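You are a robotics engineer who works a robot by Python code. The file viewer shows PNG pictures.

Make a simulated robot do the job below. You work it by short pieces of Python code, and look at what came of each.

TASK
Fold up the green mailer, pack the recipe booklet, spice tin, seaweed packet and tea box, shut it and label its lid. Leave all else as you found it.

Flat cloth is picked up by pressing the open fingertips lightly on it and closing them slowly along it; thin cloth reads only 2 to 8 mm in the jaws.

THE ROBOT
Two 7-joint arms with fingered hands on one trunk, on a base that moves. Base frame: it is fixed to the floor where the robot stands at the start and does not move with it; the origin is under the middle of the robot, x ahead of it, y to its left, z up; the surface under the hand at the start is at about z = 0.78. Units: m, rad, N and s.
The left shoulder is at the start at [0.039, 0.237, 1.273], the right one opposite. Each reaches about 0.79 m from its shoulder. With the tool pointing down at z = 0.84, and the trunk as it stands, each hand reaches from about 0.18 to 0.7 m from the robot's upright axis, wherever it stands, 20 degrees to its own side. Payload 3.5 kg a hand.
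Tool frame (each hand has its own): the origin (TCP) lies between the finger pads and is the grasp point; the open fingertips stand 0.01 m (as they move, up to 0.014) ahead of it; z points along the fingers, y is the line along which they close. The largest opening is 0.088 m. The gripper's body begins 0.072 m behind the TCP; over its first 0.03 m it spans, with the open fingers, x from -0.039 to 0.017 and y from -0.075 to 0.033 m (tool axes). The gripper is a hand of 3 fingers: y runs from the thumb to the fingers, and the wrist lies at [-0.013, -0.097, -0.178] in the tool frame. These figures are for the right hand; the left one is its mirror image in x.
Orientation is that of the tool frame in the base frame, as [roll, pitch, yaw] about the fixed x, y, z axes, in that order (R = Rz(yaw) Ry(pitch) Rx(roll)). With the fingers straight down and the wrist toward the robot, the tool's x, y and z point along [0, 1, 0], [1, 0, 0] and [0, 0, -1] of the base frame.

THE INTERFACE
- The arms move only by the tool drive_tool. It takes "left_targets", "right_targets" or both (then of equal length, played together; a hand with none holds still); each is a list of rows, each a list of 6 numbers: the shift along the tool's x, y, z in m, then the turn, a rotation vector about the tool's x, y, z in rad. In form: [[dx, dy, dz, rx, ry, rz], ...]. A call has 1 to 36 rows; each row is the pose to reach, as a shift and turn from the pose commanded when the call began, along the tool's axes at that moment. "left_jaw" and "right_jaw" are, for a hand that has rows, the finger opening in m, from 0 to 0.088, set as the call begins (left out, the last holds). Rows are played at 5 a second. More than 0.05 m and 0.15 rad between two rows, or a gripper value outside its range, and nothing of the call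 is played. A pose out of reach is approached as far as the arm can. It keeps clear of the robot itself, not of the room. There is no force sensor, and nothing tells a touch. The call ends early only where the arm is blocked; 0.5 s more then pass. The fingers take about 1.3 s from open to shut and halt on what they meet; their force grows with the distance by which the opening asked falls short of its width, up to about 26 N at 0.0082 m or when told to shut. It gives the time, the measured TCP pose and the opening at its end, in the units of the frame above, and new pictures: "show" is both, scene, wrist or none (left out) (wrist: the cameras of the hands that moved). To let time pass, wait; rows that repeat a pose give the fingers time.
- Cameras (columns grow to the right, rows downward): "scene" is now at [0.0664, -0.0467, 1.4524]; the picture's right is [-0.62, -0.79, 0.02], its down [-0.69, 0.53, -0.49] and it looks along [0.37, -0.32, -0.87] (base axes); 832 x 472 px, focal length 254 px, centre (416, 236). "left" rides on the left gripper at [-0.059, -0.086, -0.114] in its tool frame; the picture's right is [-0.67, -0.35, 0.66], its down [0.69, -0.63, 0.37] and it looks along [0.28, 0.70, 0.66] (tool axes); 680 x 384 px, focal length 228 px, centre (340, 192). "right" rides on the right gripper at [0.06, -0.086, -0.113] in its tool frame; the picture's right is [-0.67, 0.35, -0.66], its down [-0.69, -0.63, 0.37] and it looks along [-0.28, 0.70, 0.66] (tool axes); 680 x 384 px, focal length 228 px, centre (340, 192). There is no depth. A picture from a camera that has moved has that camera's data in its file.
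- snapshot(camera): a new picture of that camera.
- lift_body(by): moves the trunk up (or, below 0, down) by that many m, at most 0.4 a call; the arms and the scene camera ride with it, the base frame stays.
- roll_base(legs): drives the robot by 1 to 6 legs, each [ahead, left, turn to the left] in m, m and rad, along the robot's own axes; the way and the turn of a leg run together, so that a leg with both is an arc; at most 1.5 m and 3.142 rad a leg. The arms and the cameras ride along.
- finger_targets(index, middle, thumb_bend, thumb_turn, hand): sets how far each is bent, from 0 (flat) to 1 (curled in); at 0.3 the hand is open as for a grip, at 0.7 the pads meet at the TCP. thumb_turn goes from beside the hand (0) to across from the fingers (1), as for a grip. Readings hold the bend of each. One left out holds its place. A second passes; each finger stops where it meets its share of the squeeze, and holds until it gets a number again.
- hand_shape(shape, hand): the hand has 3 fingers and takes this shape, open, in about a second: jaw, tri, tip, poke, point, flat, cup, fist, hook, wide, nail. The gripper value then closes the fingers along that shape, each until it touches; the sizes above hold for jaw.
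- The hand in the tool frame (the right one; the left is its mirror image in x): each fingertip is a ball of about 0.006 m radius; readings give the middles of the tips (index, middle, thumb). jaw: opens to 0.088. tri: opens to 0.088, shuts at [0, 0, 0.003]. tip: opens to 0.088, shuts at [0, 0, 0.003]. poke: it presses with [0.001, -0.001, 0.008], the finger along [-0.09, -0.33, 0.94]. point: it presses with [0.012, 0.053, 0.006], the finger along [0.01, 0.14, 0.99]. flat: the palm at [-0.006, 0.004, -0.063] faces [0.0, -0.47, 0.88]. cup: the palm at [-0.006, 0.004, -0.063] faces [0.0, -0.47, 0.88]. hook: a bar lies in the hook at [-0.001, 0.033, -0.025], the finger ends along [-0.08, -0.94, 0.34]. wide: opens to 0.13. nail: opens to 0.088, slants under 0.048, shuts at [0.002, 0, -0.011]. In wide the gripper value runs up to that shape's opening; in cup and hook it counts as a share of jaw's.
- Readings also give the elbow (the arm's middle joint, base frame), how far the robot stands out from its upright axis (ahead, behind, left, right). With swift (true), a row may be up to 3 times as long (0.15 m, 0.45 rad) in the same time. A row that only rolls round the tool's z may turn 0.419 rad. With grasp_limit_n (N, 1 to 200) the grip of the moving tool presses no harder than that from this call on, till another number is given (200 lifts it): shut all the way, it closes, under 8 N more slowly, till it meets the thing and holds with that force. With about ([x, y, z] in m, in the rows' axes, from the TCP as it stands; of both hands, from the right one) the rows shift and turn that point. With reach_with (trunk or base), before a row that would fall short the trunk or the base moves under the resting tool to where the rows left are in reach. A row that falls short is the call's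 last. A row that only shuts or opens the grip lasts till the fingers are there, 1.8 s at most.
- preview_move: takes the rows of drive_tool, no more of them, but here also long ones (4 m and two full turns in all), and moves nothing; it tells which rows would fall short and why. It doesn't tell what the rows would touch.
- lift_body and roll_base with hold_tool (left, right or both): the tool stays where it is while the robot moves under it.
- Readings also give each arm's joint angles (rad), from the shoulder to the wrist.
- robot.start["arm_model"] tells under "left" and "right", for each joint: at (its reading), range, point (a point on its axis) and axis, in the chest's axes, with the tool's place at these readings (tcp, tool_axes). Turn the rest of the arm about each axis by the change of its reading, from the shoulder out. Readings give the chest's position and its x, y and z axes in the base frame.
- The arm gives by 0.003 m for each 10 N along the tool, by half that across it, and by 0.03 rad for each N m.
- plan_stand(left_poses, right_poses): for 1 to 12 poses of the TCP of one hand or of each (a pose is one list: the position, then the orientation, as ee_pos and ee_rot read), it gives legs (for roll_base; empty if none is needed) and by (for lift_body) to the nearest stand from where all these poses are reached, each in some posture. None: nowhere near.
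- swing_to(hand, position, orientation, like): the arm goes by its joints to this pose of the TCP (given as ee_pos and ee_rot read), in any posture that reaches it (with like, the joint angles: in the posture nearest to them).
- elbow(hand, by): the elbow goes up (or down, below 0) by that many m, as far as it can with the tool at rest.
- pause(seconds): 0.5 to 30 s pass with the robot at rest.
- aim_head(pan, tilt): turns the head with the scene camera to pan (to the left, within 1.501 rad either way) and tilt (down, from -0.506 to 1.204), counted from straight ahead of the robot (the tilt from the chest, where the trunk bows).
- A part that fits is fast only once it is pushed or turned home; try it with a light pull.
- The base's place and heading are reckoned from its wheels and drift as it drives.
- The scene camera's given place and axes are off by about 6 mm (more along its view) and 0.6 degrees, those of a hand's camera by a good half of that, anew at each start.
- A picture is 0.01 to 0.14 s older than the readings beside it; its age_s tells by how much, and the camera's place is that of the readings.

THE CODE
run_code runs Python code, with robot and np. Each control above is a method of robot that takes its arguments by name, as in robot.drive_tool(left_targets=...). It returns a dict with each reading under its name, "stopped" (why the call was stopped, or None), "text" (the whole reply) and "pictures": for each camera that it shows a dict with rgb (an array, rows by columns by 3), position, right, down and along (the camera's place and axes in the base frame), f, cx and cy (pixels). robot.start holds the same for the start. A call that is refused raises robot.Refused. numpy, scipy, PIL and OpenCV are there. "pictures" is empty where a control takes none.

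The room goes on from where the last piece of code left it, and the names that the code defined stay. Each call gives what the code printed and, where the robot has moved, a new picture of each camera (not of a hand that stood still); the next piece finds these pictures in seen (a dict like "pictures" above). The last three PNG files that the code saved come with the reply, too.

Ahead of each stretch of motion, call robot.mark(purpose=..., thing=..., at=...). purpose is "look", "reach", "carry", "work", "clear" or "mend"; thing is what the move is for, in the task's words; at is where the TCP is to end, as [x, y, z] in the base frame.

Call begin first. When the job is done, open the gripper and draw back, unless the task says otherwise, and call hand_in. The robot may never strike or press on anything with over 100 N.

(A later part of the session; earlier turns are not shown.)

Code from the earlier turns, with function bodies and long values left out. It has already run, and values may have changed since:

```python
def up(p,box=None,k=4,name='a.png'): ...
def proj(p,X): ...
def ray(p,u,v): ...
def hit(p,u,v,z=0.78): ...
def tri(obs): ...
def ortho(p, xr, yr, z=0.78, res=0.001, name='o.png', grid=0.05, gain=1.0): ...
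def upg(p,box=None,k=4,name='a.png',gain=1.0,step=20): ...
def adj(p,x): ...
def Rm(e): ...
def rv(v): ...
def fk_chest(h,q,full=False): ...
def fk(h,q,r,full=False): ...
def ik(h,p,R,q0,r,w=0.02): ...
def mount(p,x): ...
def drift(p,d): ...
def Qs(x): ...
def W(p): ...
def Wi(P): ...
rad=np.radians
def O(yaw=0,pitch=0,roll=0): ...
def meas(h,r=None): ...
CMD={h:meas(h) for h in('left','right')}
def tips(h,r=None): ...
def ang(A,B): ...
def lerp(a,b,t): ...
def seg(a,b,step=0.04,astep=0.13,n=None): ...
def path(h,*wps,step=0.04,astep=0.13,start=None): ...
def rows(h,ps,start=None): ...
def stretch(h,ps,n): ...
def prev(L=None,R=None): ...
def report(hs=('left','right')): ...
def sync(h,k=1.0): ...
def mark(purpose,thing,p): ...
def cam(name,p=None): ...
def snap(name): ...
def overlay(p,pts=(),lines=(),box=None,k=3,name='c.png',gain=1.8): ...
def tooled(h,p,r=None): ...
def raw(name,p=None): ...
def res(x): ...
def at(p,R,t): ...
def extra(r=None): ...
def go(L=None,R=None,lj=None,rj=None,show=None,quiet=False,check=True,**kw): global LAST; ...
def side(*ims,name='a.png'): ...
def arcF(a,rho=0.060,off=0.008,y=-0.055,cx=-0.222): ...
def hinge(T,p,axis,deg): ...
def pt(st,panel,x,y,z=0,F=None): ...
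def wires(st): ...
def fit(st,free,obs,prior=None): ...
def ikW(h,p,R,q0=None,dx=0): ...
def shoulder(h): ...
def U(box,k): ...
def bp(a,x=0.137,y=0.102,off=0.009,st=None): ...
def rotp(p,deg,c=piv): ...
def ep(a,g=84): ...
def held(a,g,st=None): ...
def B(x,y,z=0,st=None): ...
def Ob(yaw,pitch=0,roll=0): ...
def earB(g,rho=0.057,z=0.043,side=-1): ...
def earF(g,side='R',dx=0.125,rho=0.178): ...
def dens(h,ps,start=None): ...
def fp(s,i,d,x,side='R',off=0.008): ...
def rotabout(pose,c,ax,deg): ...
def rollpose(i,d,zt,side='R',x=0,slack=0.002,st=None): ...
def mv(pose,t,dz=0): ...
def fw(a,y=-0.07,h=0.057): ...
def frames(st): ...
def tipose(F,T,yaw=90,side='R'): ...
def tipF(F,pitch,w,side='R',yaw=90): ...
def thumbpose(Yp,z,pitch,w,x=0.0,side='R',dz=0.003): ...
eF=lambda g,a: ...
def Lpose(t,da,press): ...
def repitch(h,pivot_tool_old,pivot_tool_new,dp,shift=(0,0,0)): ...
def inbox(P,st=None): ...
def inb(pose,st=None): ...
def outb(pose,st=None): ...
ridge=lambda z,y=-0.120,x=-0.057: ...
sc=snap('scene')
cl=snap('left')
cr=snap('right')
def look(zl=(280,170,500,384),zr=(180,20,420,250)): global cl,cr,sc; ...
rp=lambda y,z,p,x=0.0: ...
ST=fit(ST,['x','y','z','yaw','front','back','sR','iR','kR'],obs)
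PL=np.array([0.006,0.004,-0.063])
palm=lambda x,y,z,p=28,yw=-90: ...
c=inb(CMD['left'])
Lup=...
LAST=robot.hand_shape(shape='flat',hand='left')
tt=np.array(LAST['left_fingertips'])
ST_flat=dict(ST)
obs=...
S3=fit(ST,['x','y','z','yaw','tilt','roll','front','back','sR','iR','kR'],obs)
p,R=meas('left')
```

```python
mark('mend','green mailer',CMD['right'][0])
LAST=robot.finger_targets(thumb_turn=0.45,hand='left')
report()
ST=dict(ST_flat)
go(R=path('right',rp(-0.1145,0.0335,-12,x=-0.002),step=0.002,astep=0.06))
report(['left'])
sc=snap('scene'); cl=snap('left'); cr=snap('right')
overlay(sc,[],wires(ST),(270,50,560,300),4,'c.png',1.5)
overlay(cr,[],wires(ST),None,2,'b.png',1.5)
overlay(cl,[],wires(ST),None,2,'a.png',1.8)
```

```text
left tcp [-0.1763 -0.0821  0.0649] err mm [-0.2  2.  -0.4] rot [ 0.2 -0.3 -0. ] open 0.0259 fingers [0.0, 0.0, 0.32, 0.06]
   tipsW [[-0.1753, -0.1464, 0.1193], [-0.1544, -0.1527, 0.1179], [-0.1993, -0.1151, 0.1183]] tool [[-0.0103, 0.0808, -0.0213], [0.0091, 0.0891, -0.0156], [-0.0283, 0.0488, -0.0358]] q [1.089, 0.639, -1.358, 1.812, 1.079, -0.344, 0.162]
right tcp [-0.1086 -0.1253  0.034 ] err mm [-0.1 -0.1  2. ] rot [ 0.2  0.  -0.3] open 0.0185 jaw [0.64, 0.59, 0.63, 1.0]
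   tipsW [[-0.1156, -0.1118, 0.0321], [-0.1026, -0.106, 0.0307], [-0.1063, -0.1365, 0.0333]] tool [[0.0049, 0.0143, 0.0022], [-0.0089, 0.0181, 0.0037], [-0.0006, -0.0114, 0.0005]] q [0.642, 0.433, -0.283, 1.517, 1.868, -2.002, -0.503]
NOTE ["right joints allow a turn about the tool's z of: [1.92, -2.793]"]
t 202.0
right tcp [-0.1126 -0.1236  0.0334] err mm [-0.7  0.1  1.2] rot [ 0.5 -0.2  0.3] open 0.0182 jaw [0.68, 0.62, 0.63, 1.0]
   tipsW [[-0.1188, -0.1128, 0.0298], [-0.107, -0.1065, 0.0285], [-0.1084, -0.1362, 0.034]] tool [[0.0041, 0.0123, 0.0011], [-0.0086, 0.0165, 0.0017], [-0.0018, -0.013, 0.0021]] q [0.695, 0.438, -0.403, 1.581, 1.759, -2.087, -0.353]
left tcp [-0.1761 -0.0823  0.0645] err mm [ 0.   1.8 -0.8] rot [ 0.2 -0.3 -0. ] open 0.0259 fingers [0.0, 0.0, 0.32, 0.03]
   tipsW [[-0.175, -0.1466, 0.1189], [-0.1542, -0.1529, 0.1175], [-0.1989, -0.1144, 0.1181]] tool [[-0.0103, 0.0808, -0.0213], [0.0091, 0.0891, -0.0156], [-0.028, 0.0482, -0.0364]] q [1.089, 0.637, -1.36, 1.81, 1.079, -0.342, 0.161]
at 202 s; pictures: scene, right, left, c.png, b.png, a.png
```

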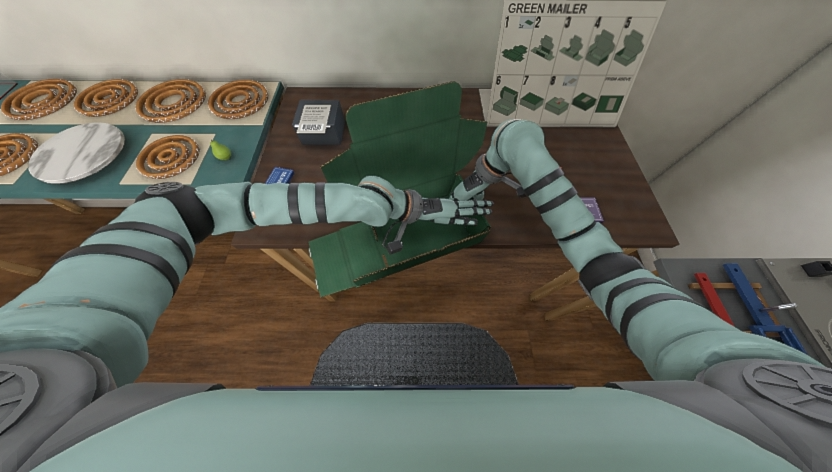

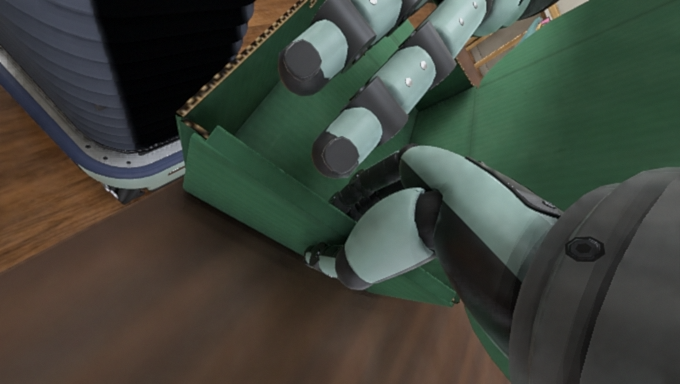

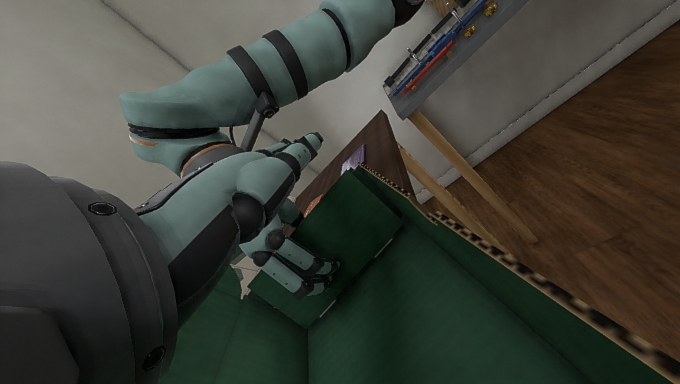

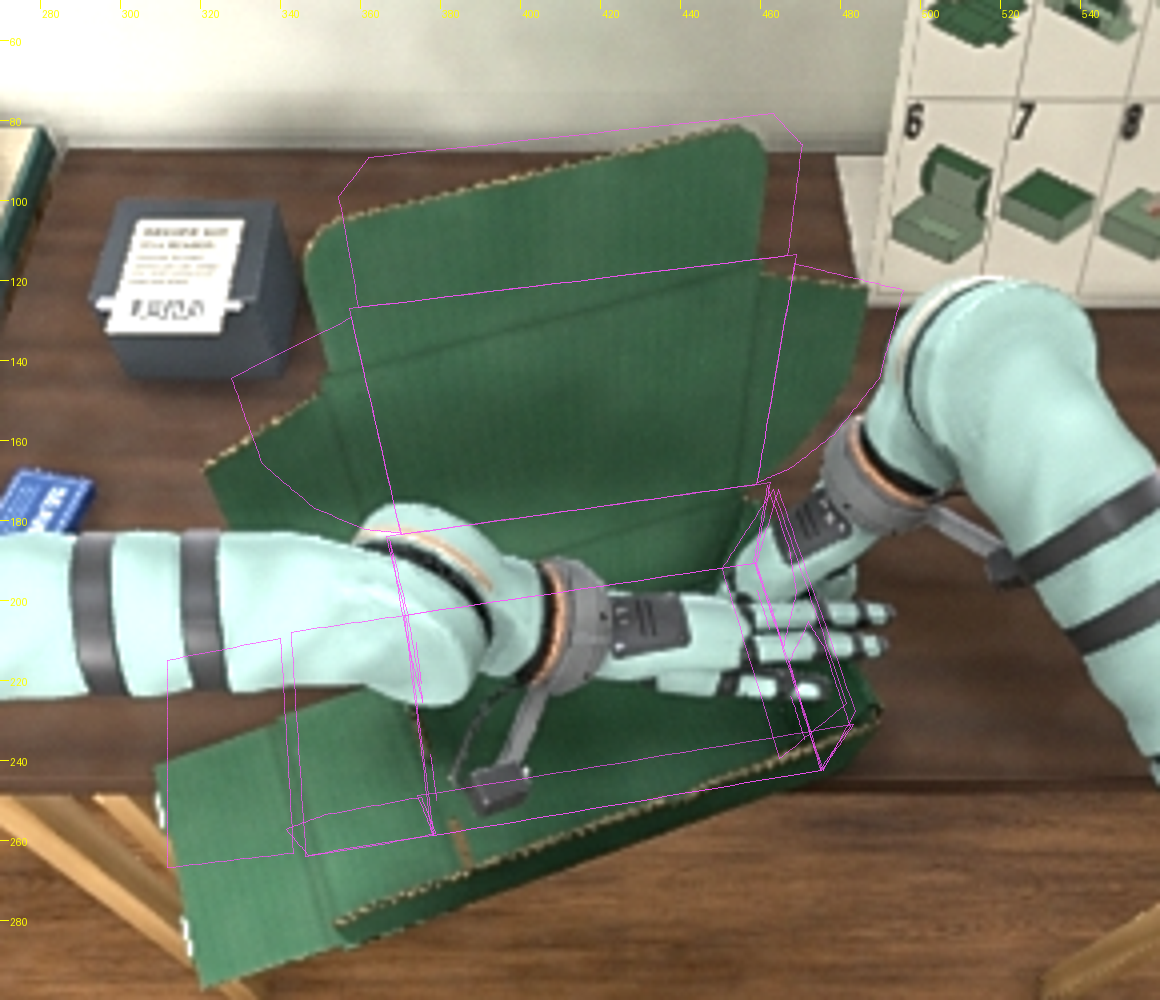

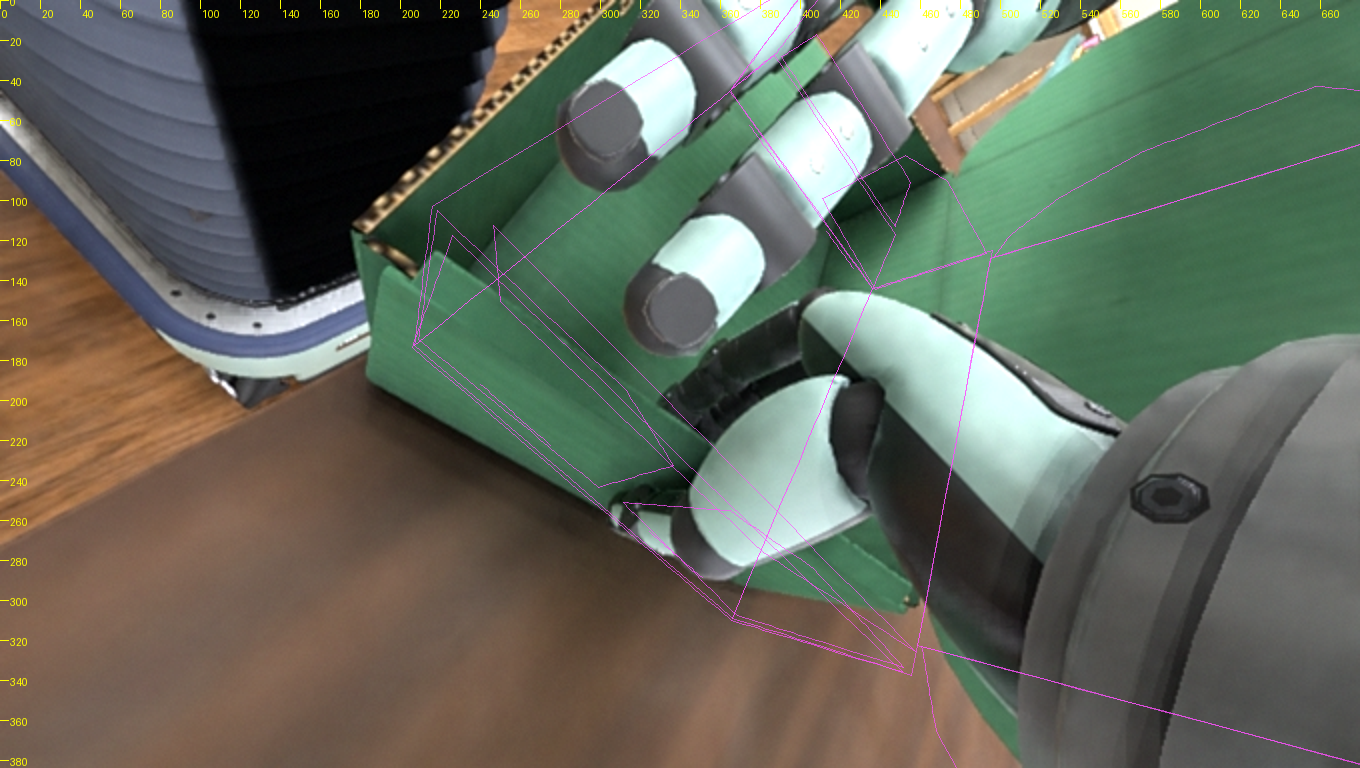

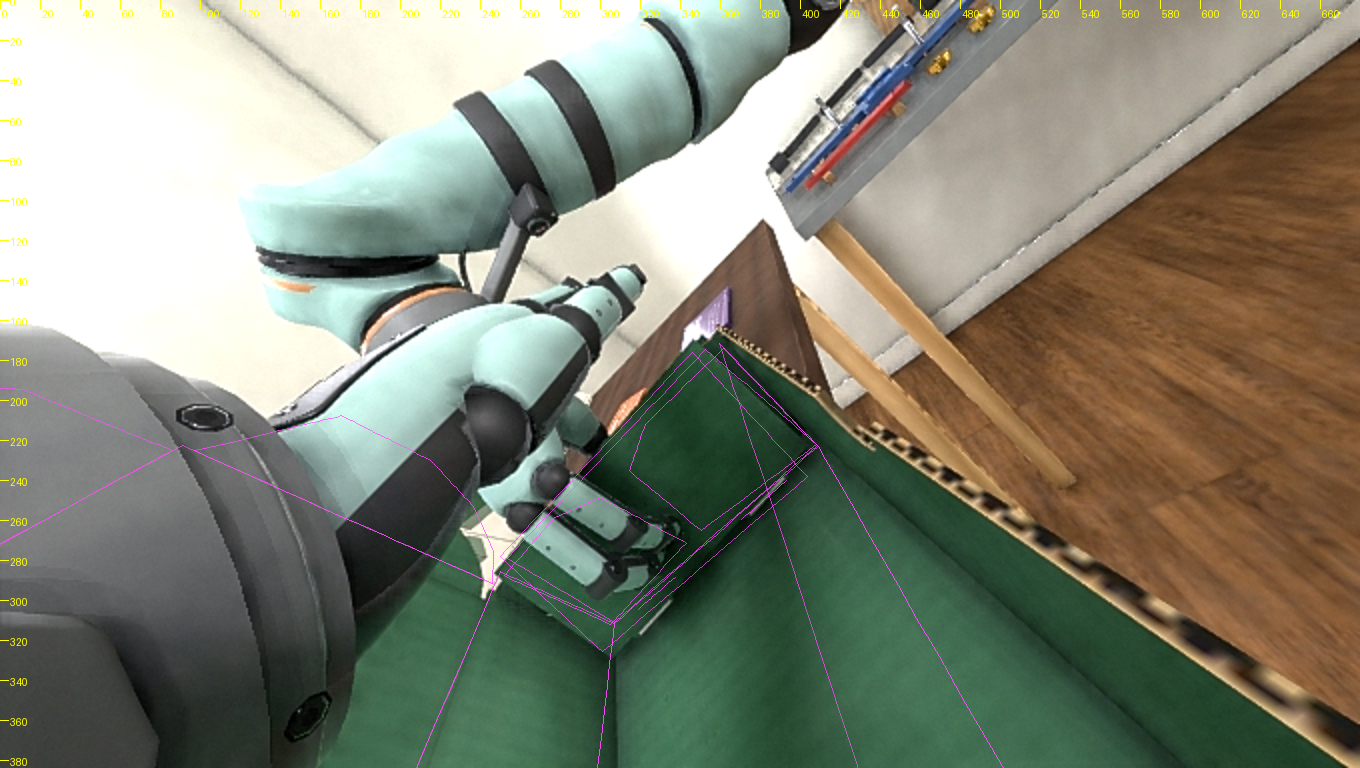

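```python
us=U((270,50),4)
obs=[(cr,(184,189),'base',-0.0807,-0.1235),(cr,(193,133.5),'sR',-0.0807,-0.198),(cr,(217.5,126),'iR',-0.077,-0.205),(cr,(178,114.5),'front',-0.1547,-0.1215),(cr,(452.5,306),'sR',0.0807,-0.198),(cr,(474,87),'back',0.152,0.12),
(cl,(402,223),'iR',-0.073,-0.279),(cl,(307.5,329),'iR',0.073,-0.279),(cl,(249,286.5),'iR',0.077,-0.205),(cl,(320,317),'iR',0.056,-0.282),(cl,(392,239),'iR',-0.056,-0.282),
(sc,us(203,467),'dL',0.278,0.178),(sc,us(867,288),'dR',0.278,-0.178),(sc,us(156,766),'iL',0.073,0.279),(sc,us(203,988),'iL',-0.073,0.279),(sc,us(337,923),'eFL',-0.136,0.196)]
ST=fit(dict(ST,yaw=22,x=-0.15),['x','y','z','yaw','tilt','roll','front','back','sR','iR','kR'],obs)
print('L tips box',np.round(inbox(tips('left')),4).tolist()); print('R tips box',np.round(inbox(tips('right')),4).tolist())
print('tab',inbox(pt(ST,'iR',0,-0.282)),'c3',inbox(pt(ST,'iR',0,-0.205)))
for c_ in[(0.0807,0.1225),(0.0807,-0.1225),(-0.0807,0.1225),(-0.0807,-0.1225)]: print(c_,pt(ST,'base',*c_))
p,R=inb(meas('right')); print('right',p,'cam',p+R@[0.06,-0.086,-0.113],'wrist',p+R@[-0.013,-0.097,-0.178],'mcp',p+R@[0.015,0.035,-0.05],'thumb base',p+R@[0.02,-0.03,-0.06])
overlay(cl,[],wires(ST),(220,130,460,384),4,'a.png',2.2)
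overlay(cr,[],wires(ST),None,2,'b.png',1.5)
```

```text
{'x': -0.1555, 'y': -0.0164, 'z': -0.0006, 'yaw': 20.8589, 'tilt': 0.5192, 'roll': -0.1347, 'front': 84.1193, 'back': 84.5285, 'sR': 88.5194, 'iR': 169.032, 'kR': -31.1825} res [ 0.3 -2.3  1.1  0.9 -0.8 -0.9 -0.8  1.4  1.2  1.   0.5  1.4  0.9 -0.6 -0.  -1.  -1.2  0.7  0.1  1.2  1.3 -1.5  0.2  1.6 -1.   0.2 -0.2  0.4 -0.4 -0.4 -1.7
  1.2]
L tips box [[-0.0657, -0.115, 0.1186], [-0.0484, -0.1283, 0.1173], [-0.0766, -0.0764, 0.1179]]
R tips box [[-0.0002, -0.1032, 0.0302], [0.013, -0.1015, 0.029], [0.0011, -0.1288, 0.0343]]
tab [ 0.     -0.1023  0.0046] c3 [-0.     -0.1189  0.0798]
(0.0807, 0.1225) [-0.1237  0.1268 -0.0016]
(0.0807, -0.1225) [-0.0365 -0.1021 -0.001 ]
(-0.0807, 0.1225) [-0.2745  0.0693 -0.0002]
(-0.0807, -0.1225) [-0.1873 -0.1596  0.0004]
right [ 0.0016 -0.1156  0.0337] cam [-0.0701 -0.1658  0.1606] wrist [ 0.0012 -0.1766  0.2275] mcp [-0.0059 -0.0694  0.0757] thumb base [-0.022  -0.1292  0.0982]
at 202 s; pictures: a.png, b.png
```

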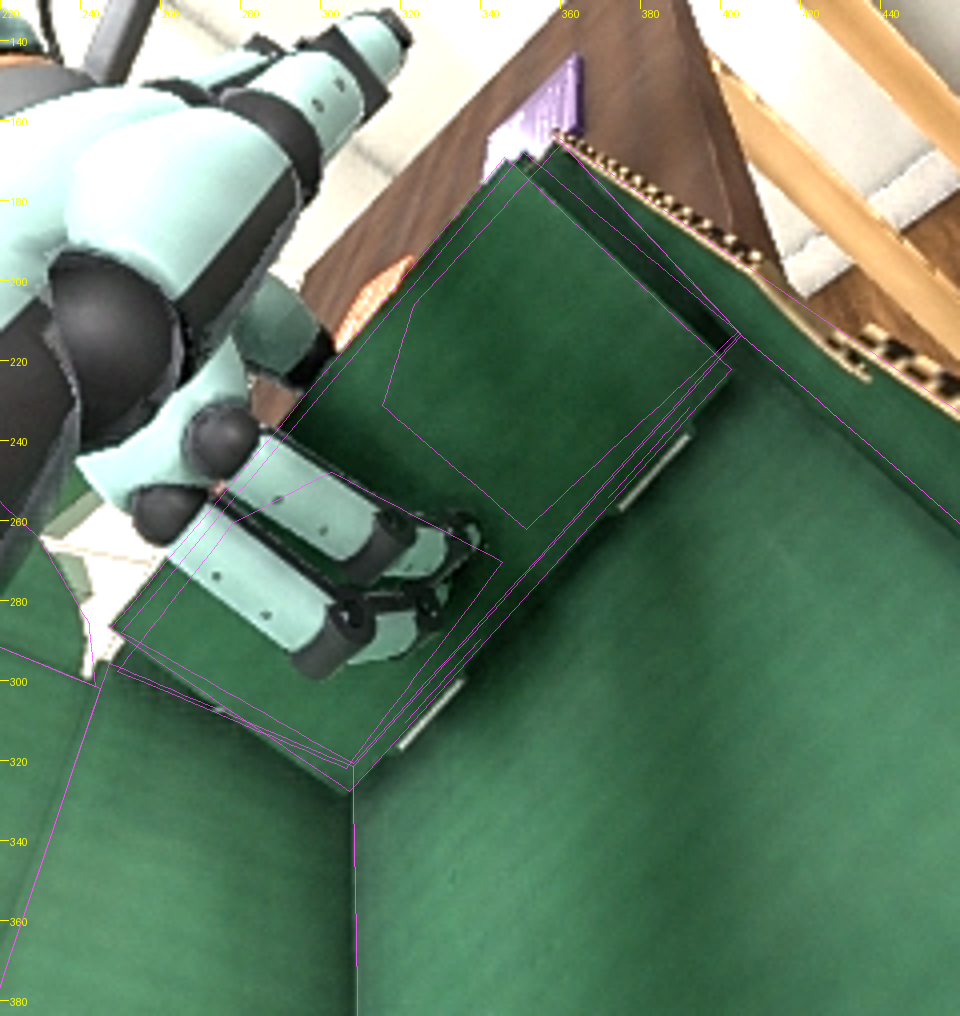

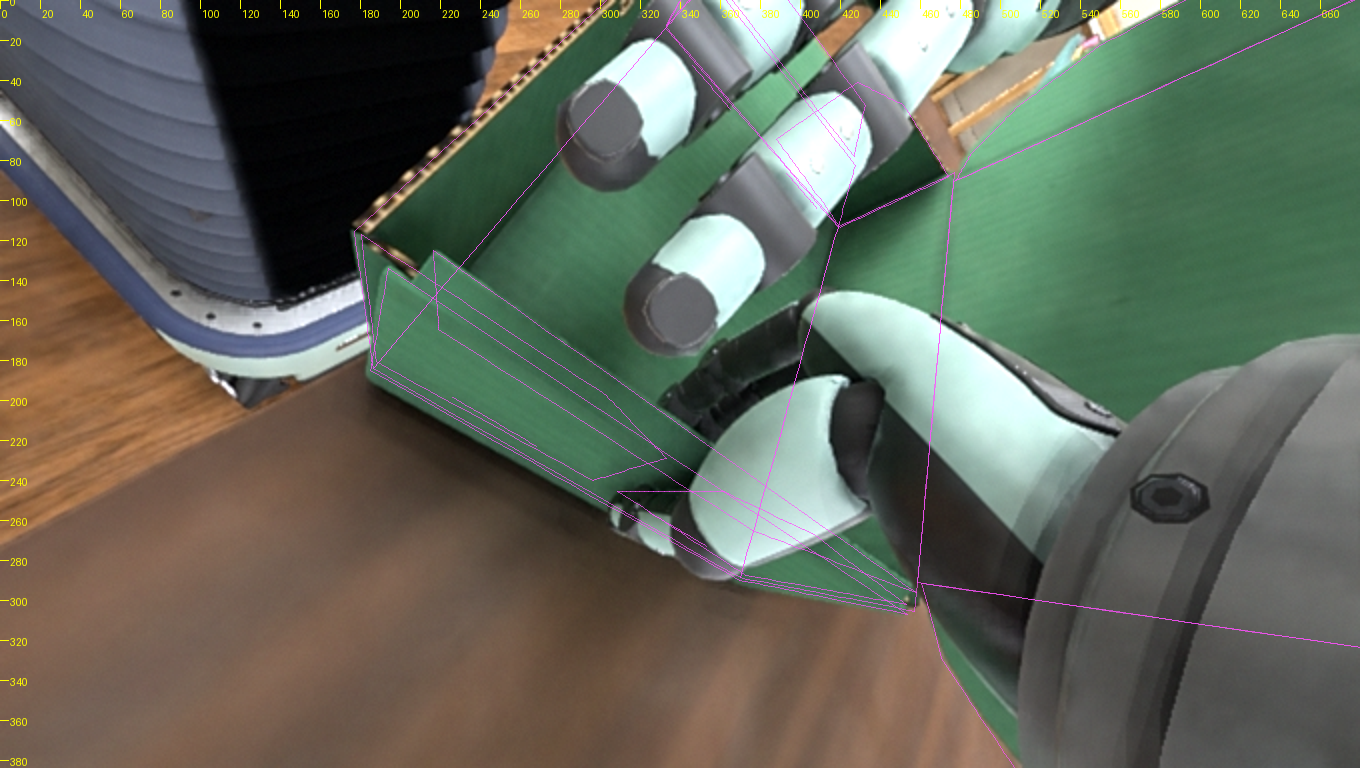

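```python
ST['tilt']=0;ST['roll']=0
PP=np.array([0.009,0.031,-0.0395]); UAX=np.array([0,0.883,0.469])
def flatp(x,y,z,p=32,yw=-96,ro=18):
    R=O(yw,p)
    Ra=R@rv(UAX*rad(ro))
    if (Ra@[-1,0,0])[2]<0: Ra=R@rv(-UAX*rad(ro))
    return outb(at(np.array([x,y,z]),Ra,PP))
P=flatp(-0.052,-0.119,0.081); p,R=inb(P)
print('tcp',np.round(p,3),'cam',np.round(p+R@[-0.059,-0.086,-0.114],3),'wrist',np.round(p+R@[0.013,-0.097,-0.178],3),'tips',np.round(p+np.array(LAST['left_fingertips'])@R.T,3),ikW('left',*P)[0].round(2))
p0,R0=inb(CMD['left']); print('now',p0+R0@PP)
Lw=dens('left',[flatp(-0.052,-0.09,0.108,29,-98,10),flatp(-0.052,-0.116,0.098),flatp(-0.052,-0.119,0.090)])
print(len(Lw),prev(L=Lw))
mark('reach','green mailer',Lw[-1][0])
go(L=Lw)
report(['right'])
look((180,100,460,384),(150,0,480,330))
```

```text
tcp [-0.075 -0.111  0.036] cam [-0.098  0.027  0.103] wrist [-0.01   0.059  0.126] tips [[-0.073 -0.169  0.098]
 [-0.056 -0.181  0.091]
 [-0.087 -0.131  0.099]] [ 1.21  0.43 -1.61  1.51  1.11  0.08  0.32]
now [-0.0364 -0.068   0.115 ]
5 every row is in reach
left fingertips at the last pose, as now bent (base frame): [[0.185, -0.513, 0.889], [0.204, -0.52, 0.883], [0.162, -0.479, 0.891]]
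NOTE ["left joints allow a turn about the tool's z of: [0.0, 0.0]"]
t 203.3
left tcp [-0.1859 -0.1451  0.0436] err mm [ 0.3  1.6 -1.1] rot [ 0.1  0.  -0.2] open 0.0259 fingers [0.0, 0.0, 0.32, 0.02]
   tipsW [[-0.1639, -0.1987, 0.1048], [-0.1437, -0.2042, 0.0984], [-0.1899, -0.1682, 0.1059]] tool [[-0.0103, 0.0808, -0.0213], [0.0091, 0.0891, -0.0156], [-0.028, 0.0482, -0.0364]] q [1.218, 0.452, -1.593, 1.559, 1.314, 0.054, 0.129]
right tcp [-0.1126 -0.1237  0.0334] err mm [-0.7 -0.1  1.2] rot [ 0.5 -0.1  0.4] open 0.0179 jaw [0.68, 0.62, 0.63, 1.0]
   tipsW [[-0.1189, -0.1129, 0.0299], [-0.1071, -0.1066, 0.0285], [-0.1084, -0.1363, 0.0339]] tool [[0.0041, 0.0123, 0.0011], [-0.0086, 0.0165, 0.0017], [-0.0018, -0.013, 0.0021]] q [0.696, 0.438, -0.403, 1.58, 1.761, -2.089, -0.353]
L tips box [[-0.0727, -0.1673, 0.1054], [-0.0559, -0.1797, 0.099], [-0.0862, -0.1296, 0.1065]]
R tips box [[-0.0001, -0.1032, 0.0305], [0.0131, -0.1015, 0.0291], [0.0013, -0.1288, 0.0345]]
at 203 s; pictures: scene, left, a.png, b.png
```

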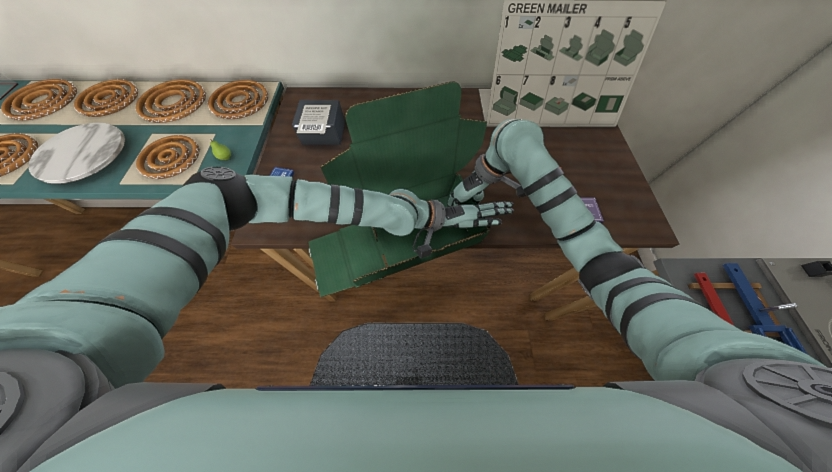

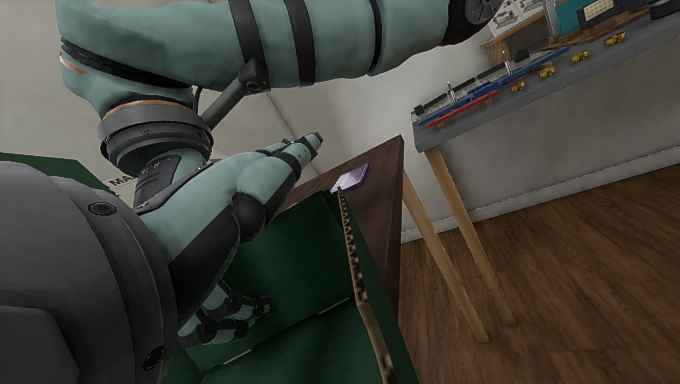

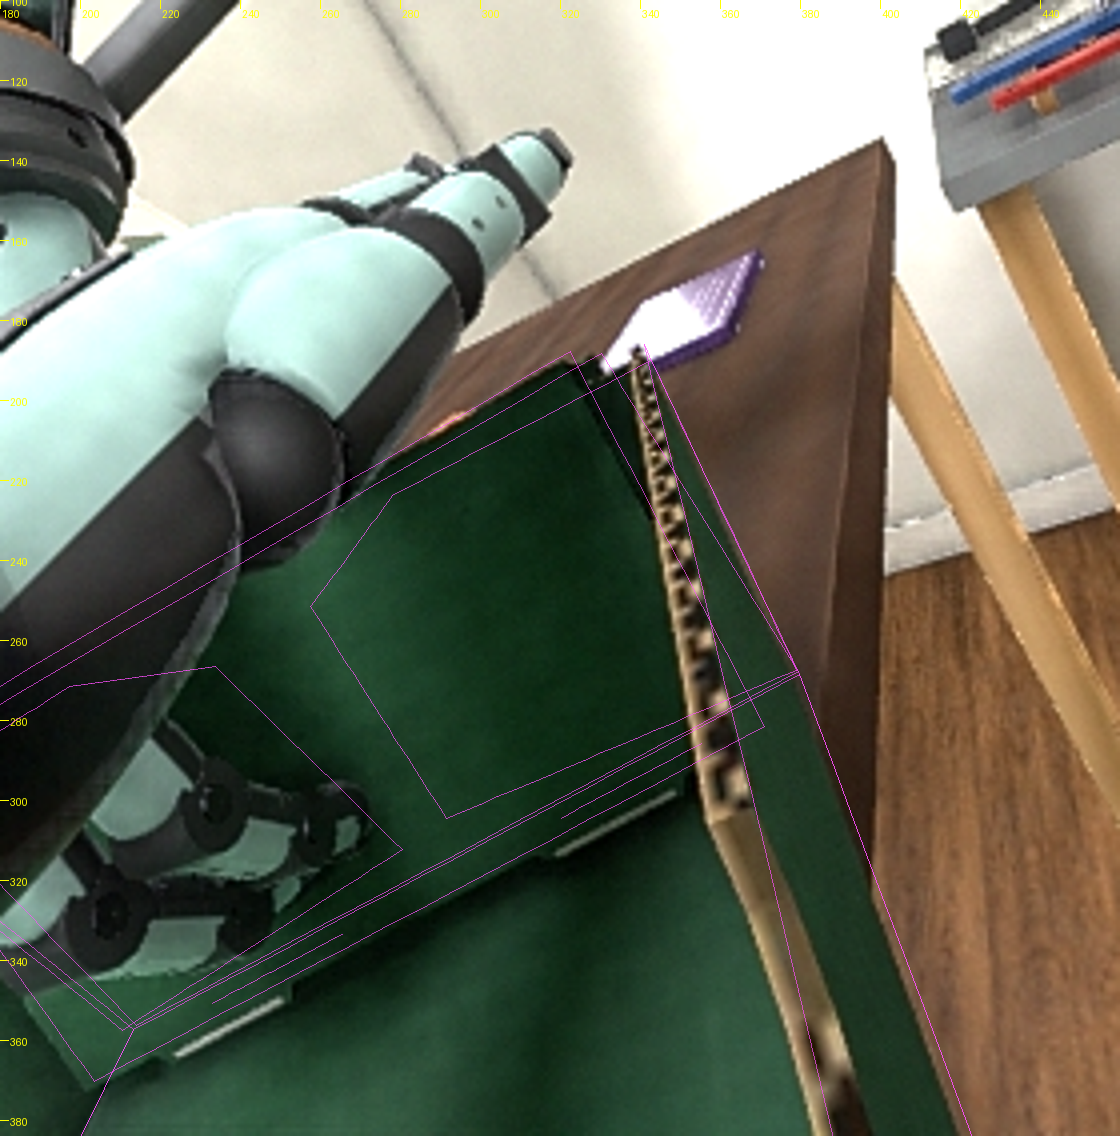

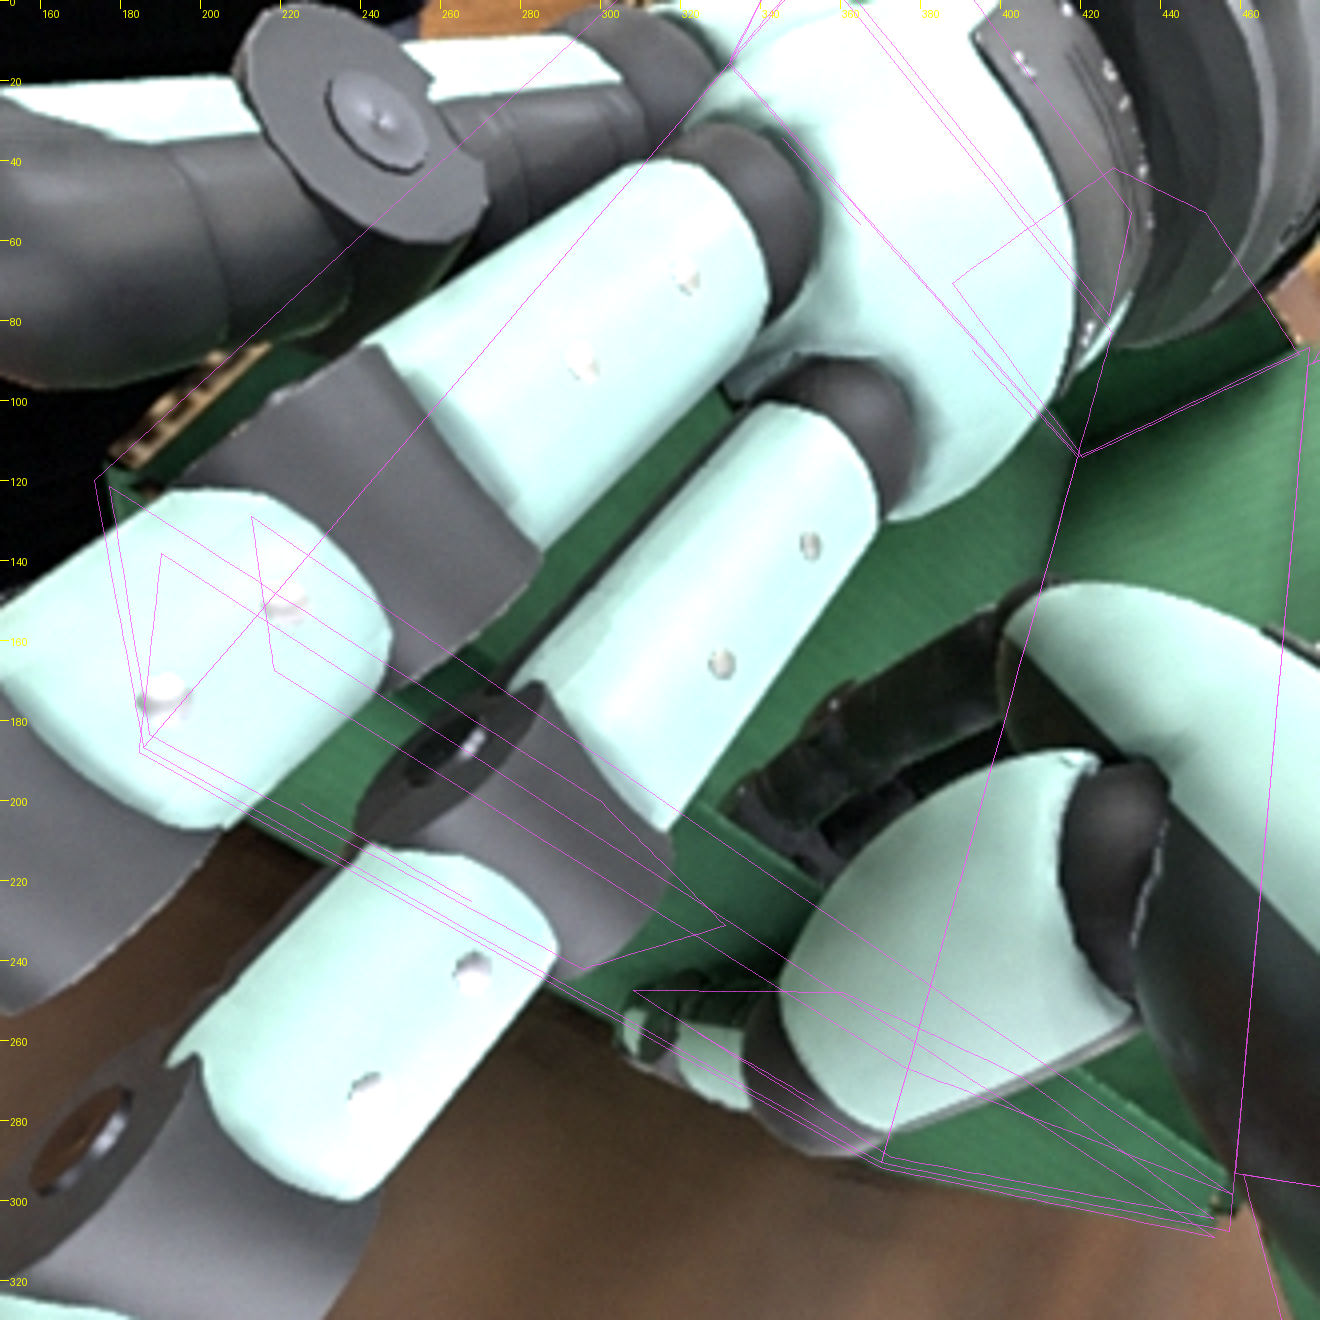

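```python
mark('work','green mailer',flatp(-0.052,-0.125,0.073)[0])
go(L=[flatp(-0.052,-0.124,0.086),flatp(-0.052,-0.125,0.081),flatp(-0.052,-0.125,0.077),flatp(-0.052,-0.125,0.073)])
report(['right'])
p0,R0=inb(meas('left')); print('PP',p0+R0@PP)
look((180,100,460,384),(150,0,480,330))
```

```text
NOTE ["left joints allow a turn about the tool's z of: [1.92, 0.0]"]
t 204.4
left tcp [-0.1835 -0.151   0.0268] err mm [ 0.6  1.3 -0.9] rot [ 0.  -0.2 -0.2] open 0.0259 fingers [0.0, 0.0, 0.32, 0.02]
   tipsW [[-0.1617, -0.2044, 0.0881], [-0.1415, -0.2099, 0.0818], [-0.1877, -0.174, 0.0891]] tool [[-0.0103, 0.0808, -0.0213], [0.0091, 0.0891, -0.0156], [-0.028, 0.0482, -0.0364]] q [1.265, 0.405, -1.693, 1.484, 1.265, 0.164, 0.175]
right tcp [-0.1127 -0.1239  0.0334] err mm [-0.8 -0.3  1.2] rot [ 0.5 -0.1  0.3] open 0.0179 jaw [0.68, 0.61, 0.63, 1.0]
   tipsW [[-0.1189, -0.1131, 0.0299], [-0.1072, -0.1068, 0.0285], [-0.1085, -0.1365, 0.0339]] tool [[0.0041, 0.0123, 0.0011], [-0.0086, 0.0165, 0.0017], [-0.0018, -0.013, 0.0021]] q [0.696, 0.438, -0.403, 1.58, 1.761, -2.089, -0.351]
PP [-0.0512 -0.124   0.0722]
L tips box [[-0.0728, -0.1735, 0.0887], [-0.0559, -0.1858, 0.0824], [-0.0862, -0.1358, 0.0897]]
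R tips box [[-0.0002, -0.1034, 0.0305], [0.013, -0.1017, 0.0291], [0.0011, -0.129, 0.0345]]
at 204 s; pictures: scene, left, a.png, b.png
```

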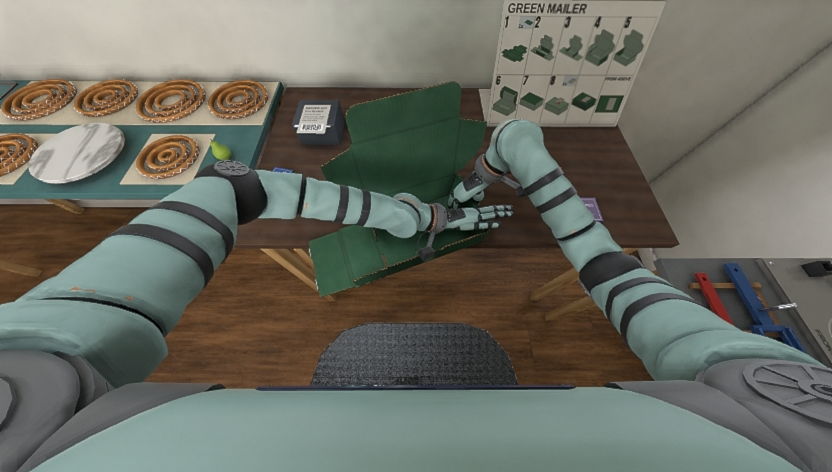

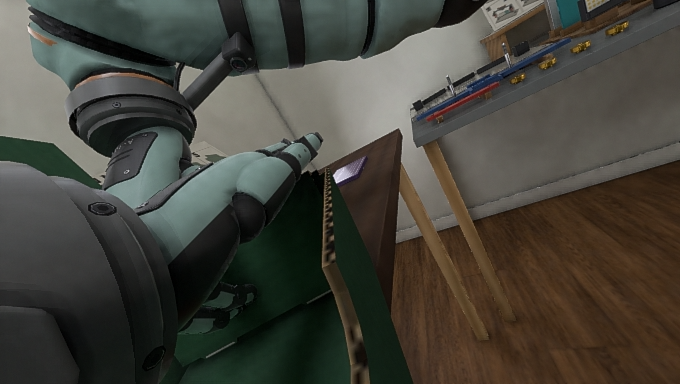

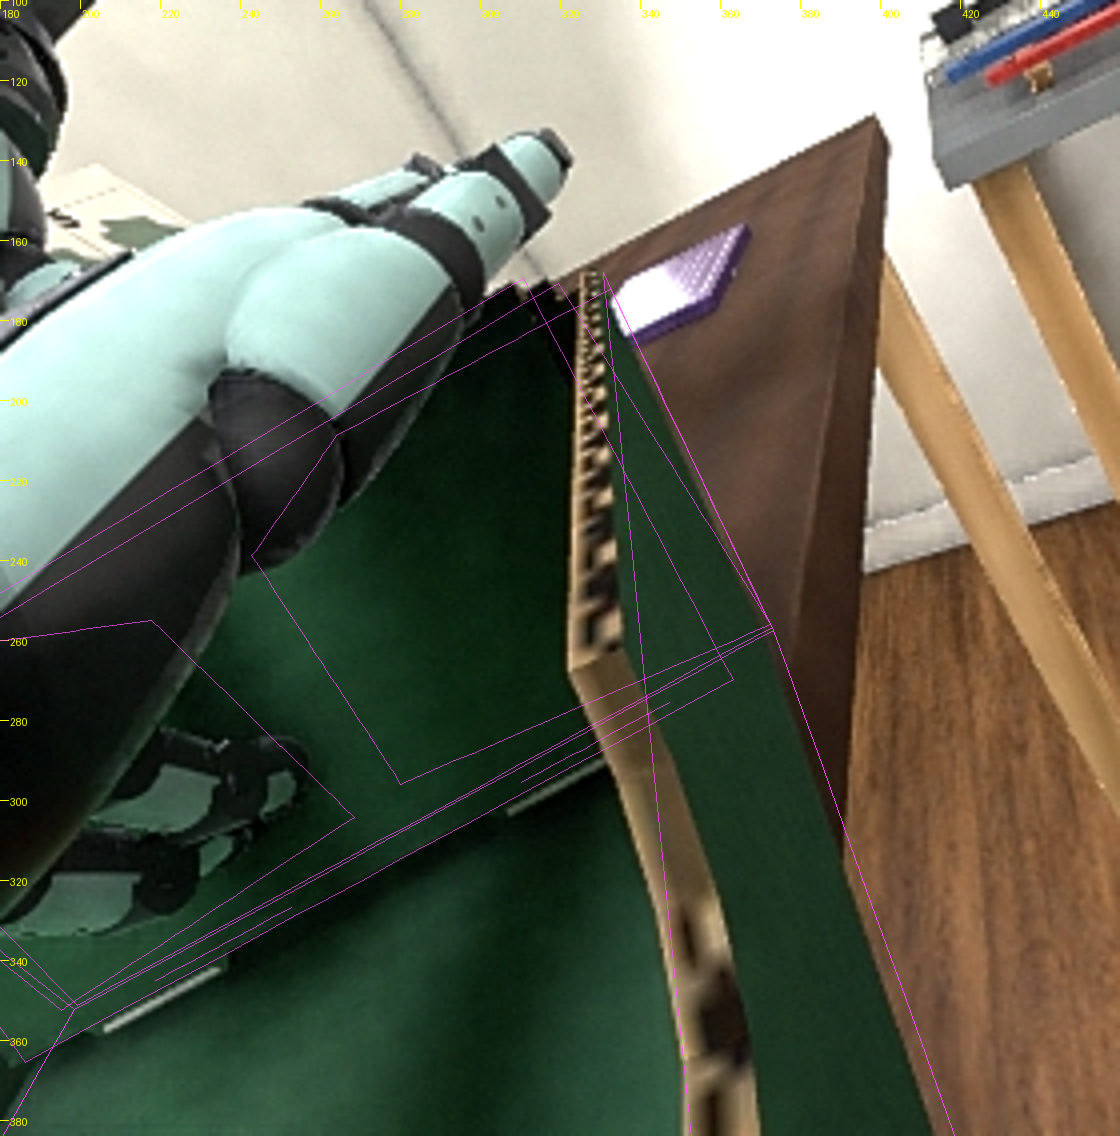

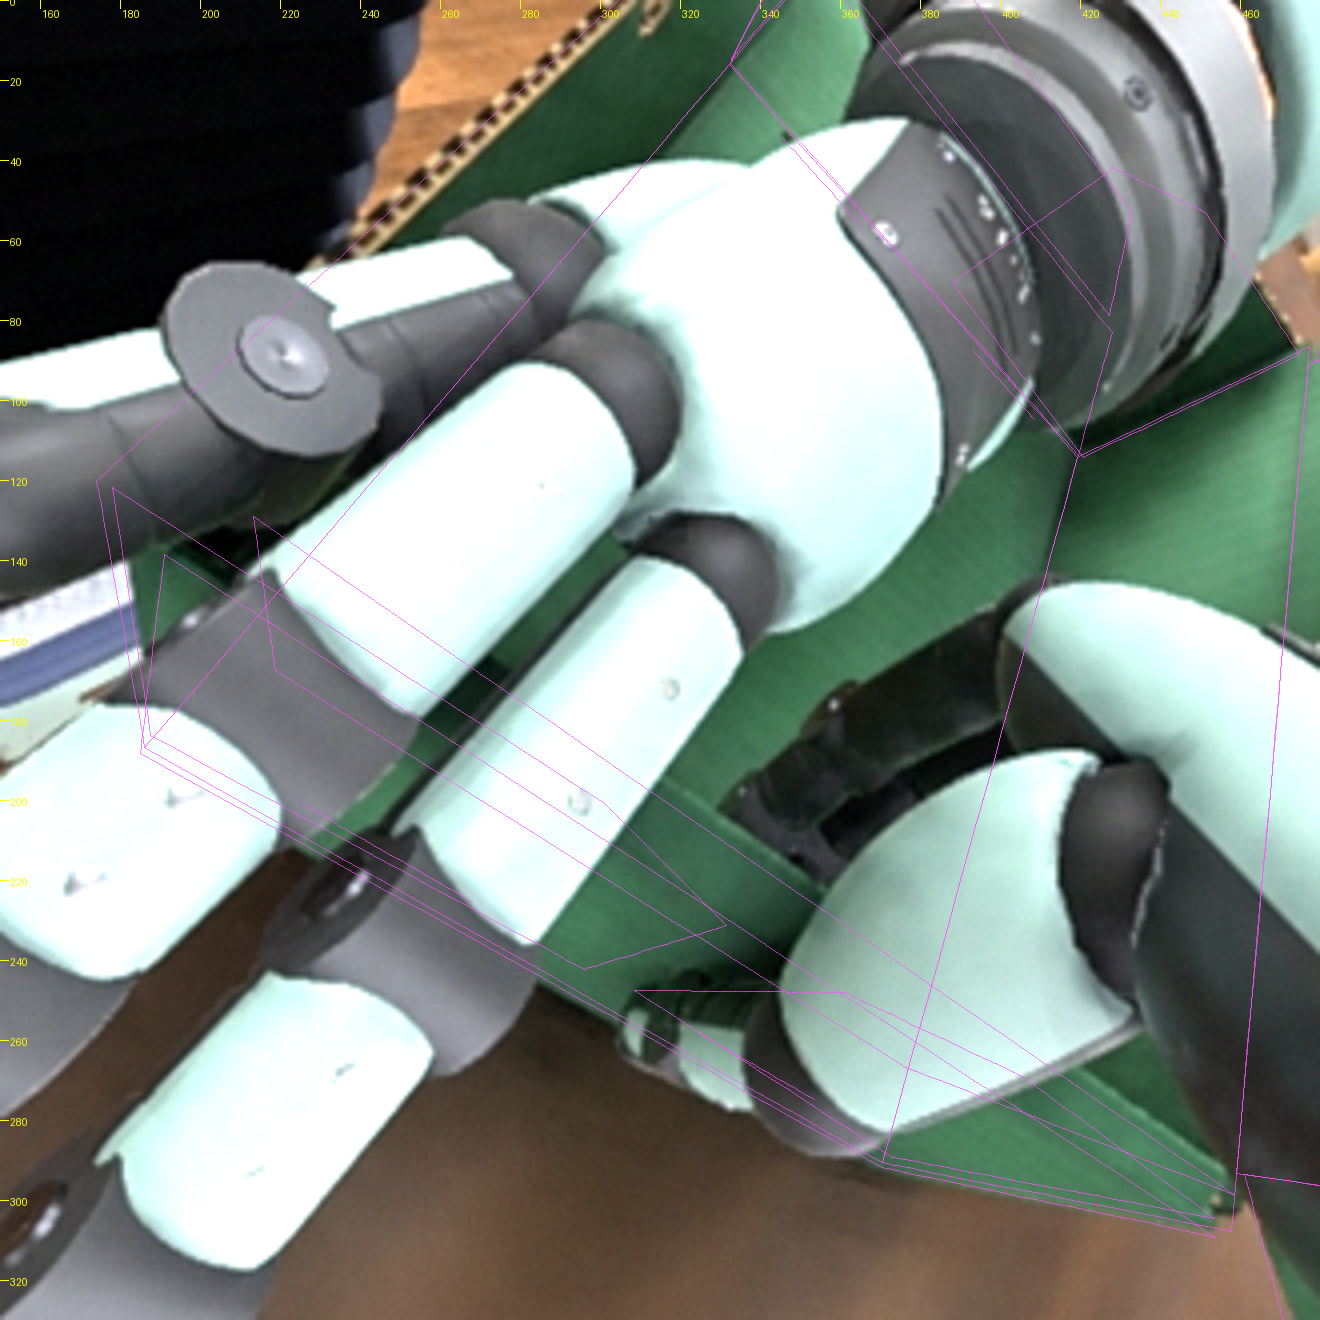

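```python
go(L=[flatp(-0.052,-0.125,0.069),flatp(-0.052,-0.125,0.066),flatp(-0.052,-0.125,0.063)])
report(['right'])
p0,R0=inb(meas('left')); print('PP',p0+R0@PP)
look((180,100,460,384),(150,0,480,330))
```

```text
NOTE ["left joints allow a turn about the tool's z of: [1.745, 0.0]"]
t 205.2
left tcp [-0.1841 -0.1515  0.019 ] err mm [-0.1  0.8  1.3] rot [ 0.  -0.3 -0.1] open 0.0264 fingers [0.0, 0.0, 0.32, 0.02]
   tipsW [[-0.1624, -0.2049, 0.0804], [-0.1422, -0.2104, 0.0741], [-0.1886, -0.1743, 0.082]] tool [[-0.0103, 0.0808, -0.0213], [0.0091, 0.0891, -0.0156], [-0.0283, 0.0483, -0.037]] q [1.269, 0.386, -1.723, 1.452, 1.239, 0.202, 0.19]
right tcp [-0.1129 -0.124   0.0334] err mm [-1.  -0.3  1.2] rot [ 0.5 -0.1  0.3] open 0.0179 jaw [0.68, 0.61, 0.63, 1.0]
   tipsW [[-0.1191, -0.1131, 0.0298], [-0.1074, -0.1068, 0.0285], [-0.1077, -0.1364, 0.035]] tool [[0.0041, 0.0123, 0.0011], [-0.0086, 0.0165, 0.0017], [-0.0028, -0.0132, 0.0011]] q [0.696, 0.436, -0.403, 1.578, 1.759, -2.087, -0.354]
PP [-0.052  -0.1242  0.0645]
L tips box [[-0.0735, -0.1737, 0.081], [-0.0566, -0.186, 0.0747], [-0.0872, -0.1357, 0.0826]]
R tips box [[-0.0004, -0.1033, 0.0304], [0.0128, -0.1016, 0.0291], [0.0019, -0.1291, 0.0356]]
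at 205 s; pictures: scene, left, a.png, b.png
```

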